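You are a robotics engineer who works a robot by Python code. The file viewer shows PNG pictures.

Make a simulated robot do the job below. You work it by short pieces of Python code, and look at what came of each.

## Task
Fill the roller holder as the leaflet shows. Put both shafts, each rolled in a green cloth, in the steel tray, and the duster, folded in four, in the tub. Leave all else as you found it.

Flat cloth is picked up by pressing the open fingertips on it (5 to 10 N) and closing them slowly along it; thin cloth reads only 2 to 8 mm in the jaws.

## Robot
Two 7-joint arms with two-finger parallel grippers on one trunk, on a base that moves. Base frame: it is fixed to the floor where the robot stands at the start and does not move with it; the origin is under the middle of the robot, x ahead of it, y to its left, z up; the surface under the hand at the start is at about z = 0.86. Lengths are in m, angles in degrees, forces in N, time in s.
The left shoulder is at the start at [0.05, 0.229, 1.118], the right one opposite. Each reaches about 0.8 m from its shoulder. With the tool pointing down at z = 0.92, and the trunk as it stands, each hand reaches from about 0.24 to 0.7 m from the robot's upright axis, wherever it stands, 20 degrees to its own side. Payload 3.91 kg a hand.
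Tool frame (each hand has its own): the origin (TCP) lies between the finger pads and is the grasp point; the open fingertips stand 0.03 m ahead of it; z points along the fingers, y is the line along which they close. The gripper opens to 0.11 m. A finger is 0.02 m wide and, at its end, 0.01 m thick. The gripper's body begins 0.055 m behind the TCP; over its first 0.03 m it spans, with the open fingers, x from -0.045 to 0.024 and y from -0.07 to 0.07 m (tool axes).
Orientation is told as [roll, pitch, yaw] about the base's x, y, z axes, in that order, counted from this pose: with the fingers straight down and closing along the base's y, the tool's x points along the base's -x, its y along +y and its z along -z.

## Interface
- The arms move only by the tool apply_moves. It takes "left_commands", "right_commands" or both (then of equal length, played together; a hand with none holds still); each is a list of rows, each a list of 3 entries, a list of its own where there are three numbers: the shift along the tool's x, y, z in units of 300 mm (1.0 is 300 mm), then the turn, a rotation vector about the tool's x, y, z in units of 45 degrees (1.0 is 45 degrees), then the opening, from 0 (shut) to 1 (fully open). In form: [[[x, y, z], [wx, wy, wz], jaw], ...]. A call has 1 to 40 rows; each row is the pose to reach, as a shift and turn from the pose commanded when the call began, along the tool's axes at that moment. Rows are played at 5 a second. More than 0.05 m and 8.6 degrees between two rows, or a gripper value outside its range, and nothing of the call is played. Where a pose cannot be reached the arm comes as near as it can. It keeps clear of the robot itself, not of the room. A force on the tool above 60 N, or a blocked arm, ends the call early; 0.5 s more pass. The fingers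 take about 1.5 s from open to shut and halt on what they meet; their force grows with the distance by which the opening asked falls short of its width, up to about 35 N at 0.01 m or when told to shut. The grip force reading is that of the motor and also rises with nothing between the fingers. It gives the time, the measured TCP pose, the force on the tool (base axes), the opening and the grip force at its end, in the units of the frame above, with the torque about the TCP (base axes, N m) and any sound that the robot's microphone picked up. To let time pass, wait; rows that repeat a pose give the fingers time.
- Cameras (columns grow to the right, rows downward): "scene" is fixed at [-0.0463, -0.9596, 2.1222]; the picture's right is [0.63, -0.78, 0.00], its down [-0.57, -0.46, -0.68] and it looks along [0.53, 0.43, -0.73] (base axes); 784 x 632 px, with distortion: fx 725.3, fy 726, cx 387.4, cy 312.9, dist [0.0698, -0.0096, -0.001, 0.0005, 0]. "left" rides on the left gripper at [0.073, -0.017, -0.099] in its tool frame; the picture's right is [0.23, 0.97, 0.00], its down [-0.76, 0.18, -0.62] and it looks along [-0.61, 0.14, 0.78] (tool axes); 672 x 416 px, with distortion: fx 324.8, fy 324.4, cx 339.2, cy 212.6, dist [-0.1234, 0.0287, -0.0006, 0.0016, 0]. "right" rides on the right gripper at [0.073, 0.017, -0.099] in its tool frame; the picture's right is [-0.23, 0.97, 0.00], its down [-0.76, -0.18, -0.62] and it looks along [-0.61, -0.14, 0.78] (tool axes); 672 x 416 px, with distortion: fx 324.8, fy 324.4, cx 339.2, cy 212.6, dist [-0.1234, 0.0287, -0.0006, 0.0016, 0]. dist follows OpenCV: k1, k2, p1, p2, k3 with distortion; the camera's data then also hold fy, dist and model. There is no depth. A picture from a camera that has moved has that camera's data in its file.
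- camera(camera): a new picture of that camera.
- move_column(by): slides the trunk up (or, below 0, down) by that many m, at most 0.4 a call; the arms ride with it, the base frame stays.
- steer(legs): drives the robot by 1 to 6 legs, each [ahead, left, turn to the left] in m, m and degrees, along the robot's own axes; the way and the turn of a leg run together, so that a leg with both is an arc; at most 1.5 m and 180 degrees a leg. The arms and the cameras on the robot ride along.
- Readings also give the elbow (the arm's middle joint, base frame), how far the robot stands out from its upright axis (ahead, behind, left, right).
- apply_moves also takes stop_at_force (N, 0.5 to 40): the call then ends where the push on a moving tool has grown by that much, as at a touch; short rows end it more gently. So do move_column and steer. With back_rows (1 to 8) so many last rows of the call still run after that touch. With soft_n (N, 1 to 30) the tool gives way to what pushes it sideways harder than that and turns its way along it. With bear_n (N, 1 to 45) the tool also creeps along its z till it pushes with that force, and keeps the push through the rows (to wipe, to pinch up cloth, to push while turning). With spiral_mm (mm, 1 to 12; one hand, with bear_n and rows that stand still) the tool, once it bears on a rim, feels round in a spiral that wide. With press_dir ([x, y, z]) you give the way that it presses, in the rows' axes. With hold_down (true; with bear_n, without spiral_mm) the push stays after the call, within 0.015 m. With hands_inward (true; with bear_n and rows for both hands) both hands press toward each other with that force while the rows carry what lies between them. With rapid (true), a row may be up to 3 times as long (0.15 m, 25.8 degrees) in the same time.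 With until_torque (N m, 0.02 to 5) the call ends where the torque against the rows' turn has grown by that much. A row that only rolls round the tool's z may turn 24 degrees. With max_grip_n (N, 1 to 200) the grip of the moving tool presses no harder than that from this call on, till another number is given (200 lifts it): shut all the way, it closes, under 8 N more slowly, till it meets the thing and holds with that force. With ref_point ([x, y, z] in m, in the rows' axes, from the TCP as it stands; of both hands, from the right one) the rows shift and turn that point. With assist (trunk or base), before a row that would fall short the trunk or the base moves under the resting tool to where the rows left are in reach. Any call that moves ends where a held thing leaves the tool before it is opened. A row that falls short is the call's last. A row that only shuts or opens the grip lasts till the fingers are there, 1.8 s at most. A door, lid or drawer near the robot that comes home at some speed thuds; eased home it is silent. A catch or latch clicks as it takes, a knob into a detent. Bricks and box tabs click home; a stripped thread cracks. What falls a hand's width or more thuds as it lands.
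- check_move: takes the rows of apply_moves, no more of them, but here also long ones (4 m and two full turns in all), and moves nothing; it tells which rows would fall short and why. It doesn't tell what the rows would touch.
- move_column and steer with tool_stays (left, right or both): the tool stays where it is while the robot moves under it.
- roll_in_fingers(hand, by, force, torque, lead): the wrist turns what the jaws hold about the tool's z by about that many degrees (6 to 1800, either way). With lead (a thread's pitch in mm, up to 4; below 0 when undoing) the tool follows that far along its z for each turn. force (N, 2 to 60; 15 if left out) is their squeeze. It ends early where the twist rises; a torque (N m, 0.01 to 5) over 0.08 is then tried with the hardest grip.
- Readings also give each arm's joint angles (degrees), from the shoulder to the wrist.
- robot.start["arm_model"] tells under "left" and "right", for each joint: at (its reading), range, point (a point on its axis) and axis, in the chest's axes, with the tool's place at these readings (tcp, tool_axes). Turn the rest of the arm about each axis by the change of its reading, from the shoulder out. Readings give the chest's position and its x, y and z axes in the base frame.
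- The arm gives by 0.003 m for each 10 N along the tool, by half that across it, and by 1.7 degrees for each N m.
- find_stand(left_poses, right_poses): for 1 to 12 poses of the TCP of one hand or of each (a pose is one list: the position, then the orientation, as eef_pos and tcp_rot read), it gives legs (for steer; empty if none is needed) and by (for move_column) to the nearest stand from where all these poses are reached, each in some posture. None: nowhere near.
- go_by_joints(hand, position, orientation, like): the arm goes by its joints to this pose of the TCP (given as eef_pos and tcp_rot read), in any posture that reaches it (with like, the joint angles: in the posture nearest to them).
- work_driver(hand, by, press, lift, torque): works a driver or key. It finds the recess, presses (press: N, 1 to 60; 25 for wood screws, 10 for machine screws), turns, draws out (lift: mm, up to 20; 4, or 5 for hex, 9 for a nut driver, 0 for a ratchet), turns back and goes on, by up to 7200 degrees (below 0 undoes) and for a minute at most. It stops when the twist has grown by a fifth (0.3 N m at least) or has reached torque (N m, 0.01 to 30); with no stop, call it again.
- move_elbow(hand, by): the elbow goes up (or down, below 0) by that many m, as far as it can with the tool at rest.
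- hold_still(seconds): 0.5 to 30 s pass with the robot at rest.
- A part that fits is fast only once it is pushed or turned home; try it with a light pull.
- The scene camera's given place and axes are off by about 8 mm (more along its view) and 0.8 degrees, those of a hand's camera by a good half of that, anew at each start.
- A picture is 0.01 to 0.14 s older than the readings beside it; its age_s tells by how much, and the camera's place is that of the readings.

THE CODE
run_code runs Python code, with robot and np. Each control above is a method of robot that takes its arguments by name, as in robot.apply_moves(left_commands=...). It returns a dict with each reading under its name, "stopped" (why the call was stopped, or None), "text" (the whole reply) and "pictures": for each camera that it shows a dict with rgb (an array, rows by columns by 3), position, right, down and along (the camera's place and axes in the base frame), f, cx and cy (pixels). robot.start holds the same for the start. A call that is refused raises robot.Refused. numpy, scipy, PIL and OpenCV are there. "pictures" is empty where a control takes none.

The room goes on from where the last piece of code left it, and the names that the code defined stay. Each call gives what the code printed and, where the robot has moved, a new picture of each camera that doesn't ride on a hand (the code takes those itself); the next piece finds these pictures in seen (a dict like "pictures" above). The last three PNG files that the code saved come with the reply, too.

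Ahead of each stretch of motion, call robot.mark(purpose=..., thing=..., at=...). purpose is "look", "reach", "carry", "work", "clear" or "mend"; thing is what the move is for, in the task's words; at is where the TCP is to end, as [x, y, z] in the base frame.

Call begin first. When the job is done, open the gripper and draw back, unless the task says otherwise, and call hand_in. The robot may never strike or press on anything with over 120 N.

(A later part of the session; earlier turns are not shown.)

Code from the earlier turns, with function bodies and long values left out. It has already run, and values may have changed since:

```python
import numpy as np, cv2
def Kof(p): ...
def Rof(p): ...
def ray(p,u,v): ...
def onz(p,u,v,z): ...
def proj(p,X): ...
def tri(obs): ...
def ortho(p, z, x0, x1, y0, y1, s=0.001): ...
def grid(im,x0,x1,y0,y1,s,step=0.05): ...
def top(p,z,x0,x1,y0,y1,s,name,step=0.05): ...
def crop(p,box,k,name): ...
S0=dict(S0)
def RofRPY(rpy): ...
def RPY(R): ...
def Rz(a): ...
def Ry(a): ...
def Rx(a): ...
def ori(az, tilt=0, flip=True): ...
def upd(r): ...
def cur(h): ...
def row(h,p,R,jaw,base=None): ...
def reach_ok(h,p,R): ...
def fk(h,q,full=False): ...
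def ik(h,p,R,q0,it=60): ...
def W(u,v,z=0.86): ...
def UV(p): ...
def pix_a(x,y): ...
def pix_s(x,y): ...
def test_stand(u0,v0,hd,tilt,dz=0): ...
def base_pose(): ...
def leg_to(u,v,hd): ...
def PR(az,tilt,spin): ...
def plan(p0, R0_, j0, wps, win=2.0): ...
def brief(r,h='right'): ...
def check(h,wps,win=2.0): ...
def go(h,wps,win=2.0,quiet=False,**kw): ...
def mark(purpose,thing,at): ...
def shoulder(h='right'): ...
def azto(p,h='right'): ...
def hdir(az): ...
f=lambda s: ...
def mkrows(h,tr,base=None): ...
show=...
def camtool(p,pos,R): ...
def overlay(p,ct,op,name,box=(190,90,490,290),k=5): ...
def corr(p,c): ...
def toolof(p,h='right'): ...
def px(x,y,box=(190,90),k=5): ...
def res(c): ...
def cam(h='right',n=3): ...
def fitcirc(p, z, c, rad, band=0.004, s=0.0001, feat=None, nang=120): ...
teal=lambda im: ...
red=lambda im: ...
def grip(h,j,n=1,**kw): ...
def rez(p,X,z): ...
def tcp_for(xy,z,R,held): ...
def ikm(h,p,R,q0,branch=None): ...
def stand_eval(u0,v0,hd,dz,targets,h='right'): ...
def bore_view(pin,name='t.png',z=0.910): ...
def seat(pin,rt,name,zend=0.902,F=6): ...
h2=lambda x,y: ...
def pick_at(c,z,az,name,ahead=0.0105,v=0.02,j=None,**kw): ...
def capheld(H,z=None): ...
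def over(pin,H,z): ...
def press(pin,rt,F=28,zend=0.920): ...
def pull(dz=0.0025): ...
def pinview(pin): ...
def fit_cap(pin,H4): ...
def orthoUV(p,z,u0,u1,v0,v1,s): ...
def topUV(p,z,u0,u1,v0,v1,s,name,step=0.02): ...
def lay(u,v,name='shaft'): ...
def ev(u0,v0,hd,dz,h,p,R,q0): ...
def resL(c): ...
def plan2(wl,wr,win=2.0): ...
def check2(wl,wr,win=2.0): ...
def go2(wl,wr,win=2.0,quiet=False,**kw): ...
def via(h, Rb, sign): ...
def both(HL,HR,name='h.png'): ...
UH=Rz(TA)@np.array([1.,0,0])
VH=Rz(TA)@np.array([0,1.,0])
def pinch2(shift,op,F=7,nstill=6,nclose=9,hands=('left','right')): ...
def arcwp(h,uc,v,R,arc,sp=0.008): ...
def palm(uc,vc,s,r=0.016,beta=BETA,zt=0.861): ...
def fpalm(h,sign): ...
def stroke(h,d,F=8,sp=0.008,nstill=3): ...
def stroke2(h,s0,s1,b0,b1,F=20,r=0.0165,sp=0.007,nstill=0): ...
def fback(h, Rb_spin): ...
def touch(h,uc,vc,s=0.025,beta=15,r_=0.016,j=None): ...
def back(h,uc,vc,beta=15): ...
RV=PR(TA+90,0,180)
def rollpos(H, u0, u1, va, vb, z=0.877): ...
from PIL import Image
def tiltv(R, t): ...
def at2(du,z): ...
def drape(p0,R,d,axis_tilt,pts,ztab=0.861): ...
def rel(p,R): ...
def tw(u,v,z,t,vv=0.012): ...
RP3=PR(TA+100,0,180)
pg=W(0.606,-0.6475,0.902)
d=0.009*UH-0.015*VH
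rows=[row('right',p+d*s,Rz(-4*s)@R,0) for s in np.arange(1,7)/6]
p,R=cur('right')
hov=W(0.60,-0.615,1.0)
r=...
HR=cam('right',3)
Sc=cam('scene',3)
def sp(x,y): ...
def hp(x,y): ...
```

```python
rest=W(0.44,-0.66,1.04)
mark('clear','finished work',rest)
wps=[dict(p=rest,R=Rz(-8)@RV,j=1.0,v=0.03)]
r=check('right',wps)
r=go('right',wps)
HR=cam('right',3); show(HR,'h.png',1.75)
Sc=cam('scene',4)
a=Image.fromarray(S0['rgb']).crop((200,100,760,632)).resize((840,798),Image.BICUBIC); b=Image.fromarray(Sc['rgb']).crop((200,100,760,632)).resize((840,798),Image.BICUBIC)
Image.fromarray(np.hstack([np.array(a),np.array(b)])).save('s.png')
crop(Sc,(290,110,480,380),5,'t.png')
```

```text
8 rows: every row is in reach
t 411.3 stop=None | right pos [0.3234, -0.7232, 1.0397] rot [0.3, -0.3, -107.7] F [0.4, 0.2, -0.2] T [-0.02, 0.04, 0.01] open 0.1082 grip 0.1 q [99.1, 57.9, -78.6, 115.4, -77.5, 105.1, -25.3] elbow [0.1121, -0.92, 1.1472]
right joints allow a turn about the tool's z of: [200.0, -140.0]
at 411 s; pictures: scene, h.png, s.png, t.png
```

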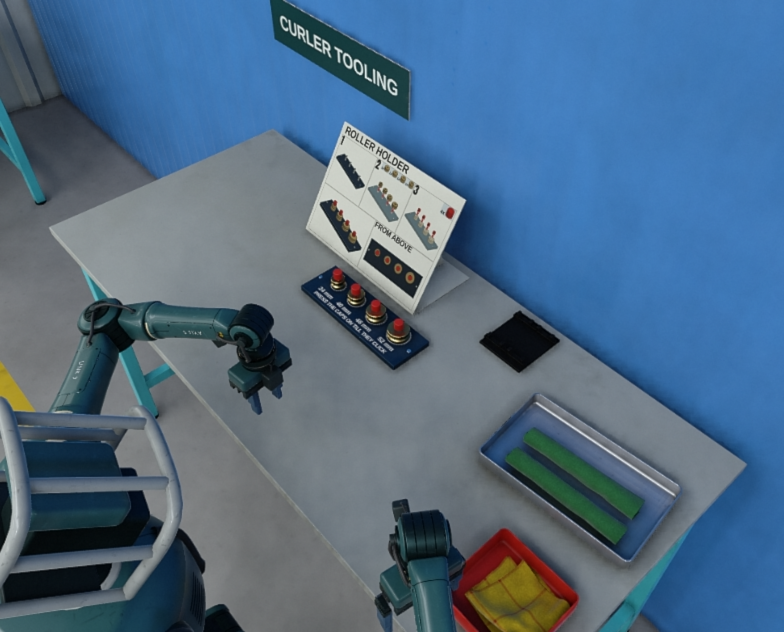

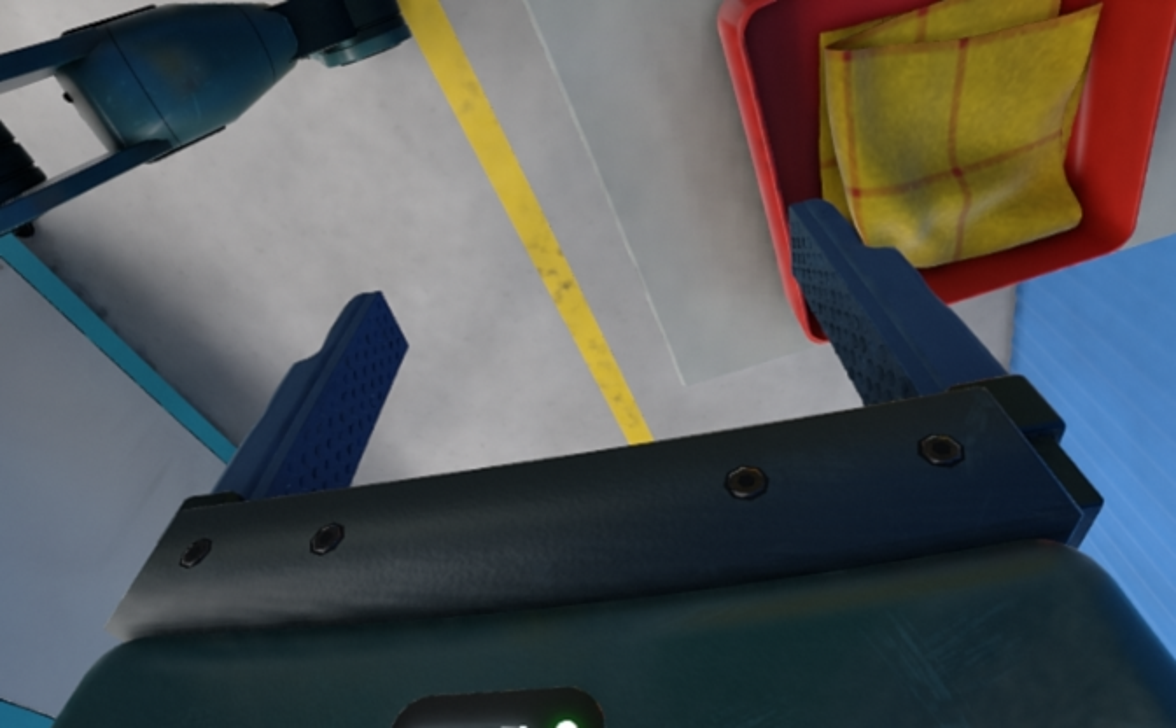

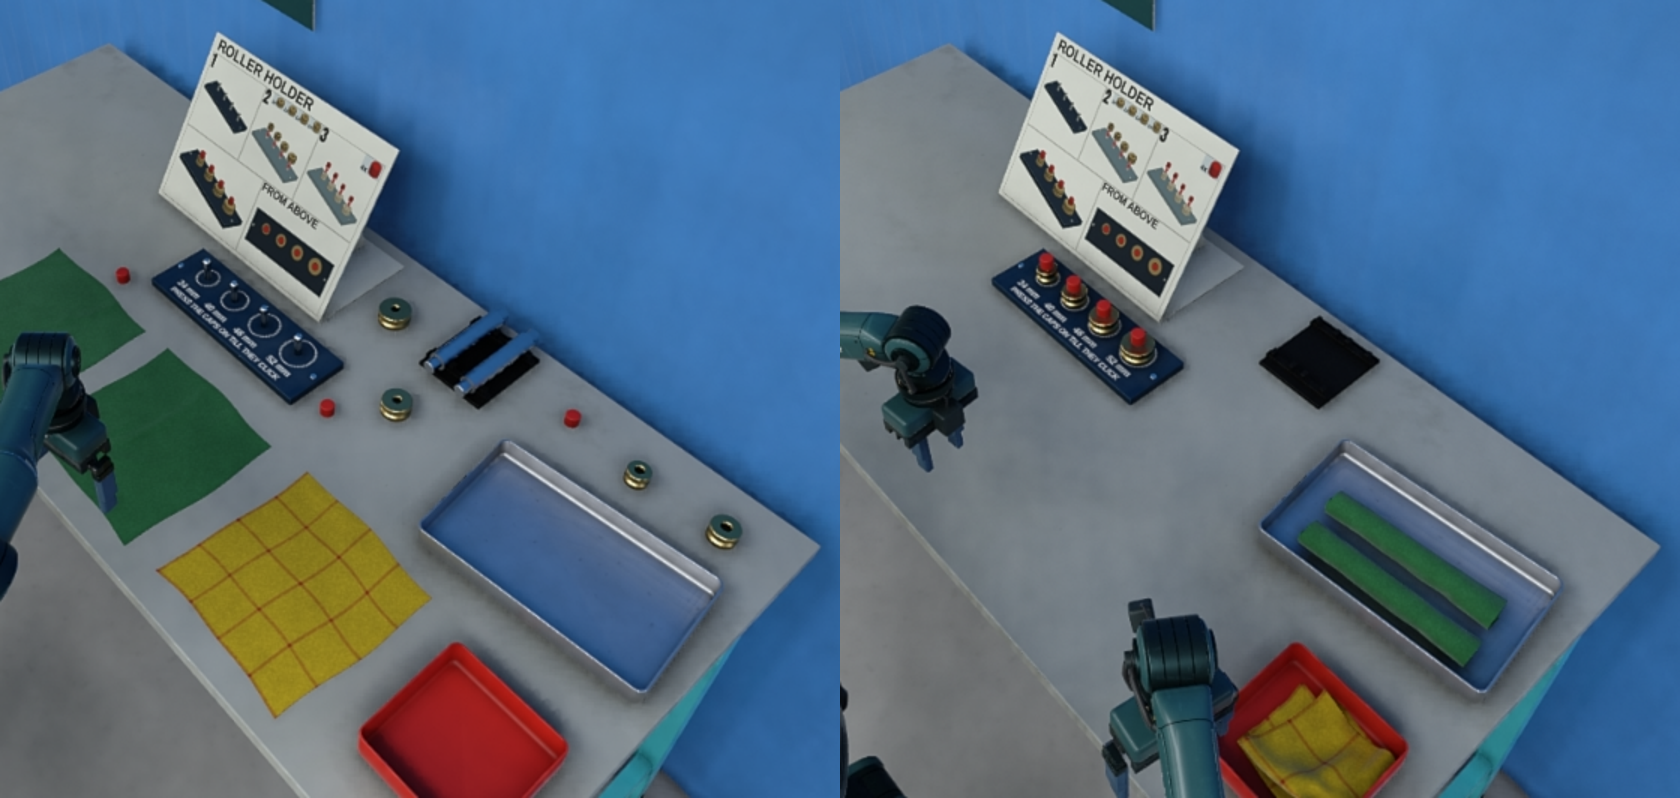

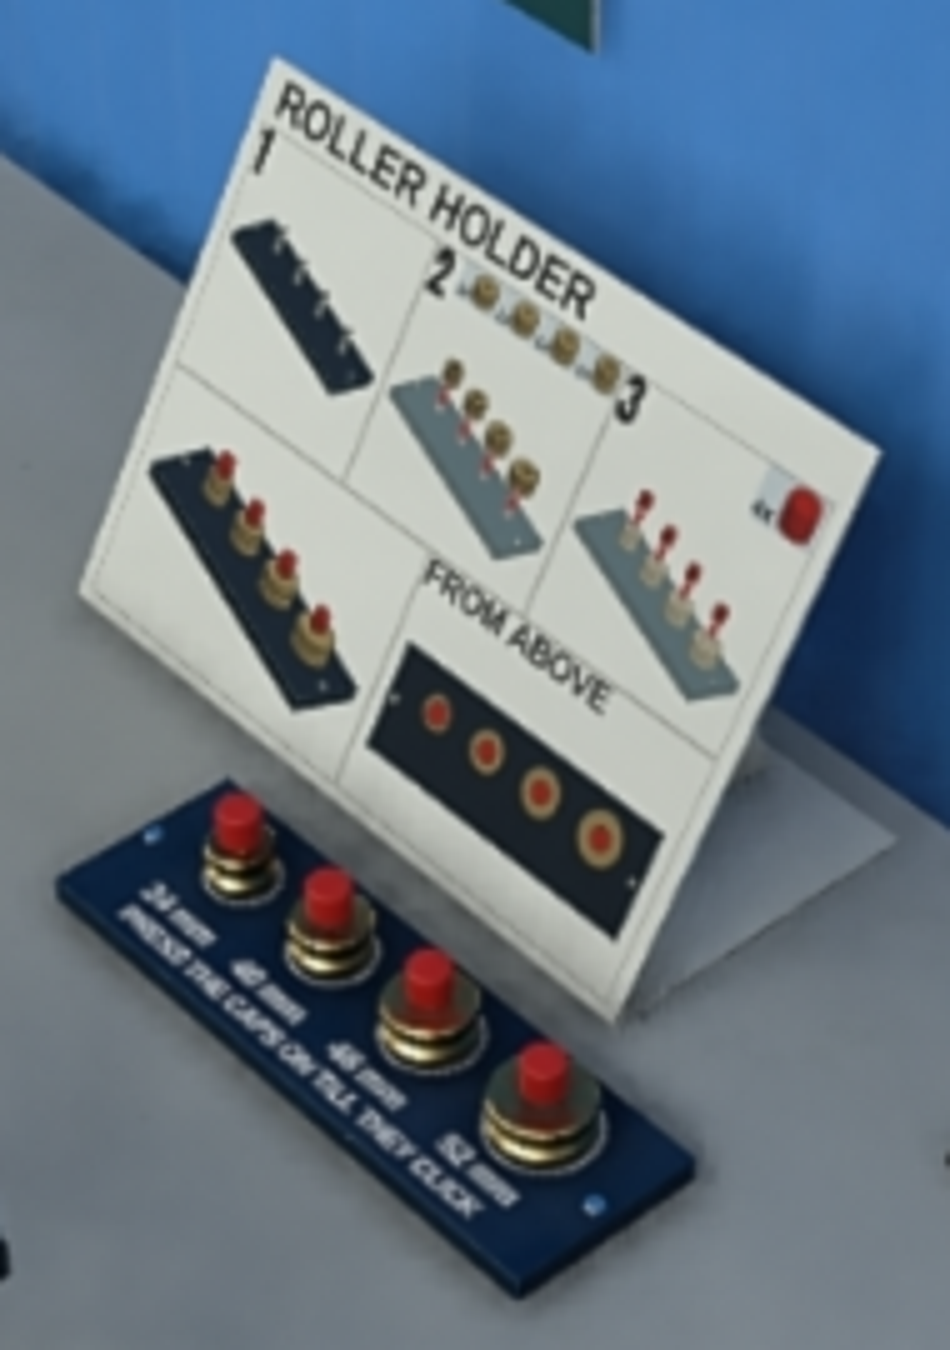

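Request:
hand_in()

```text
Handed in.
```

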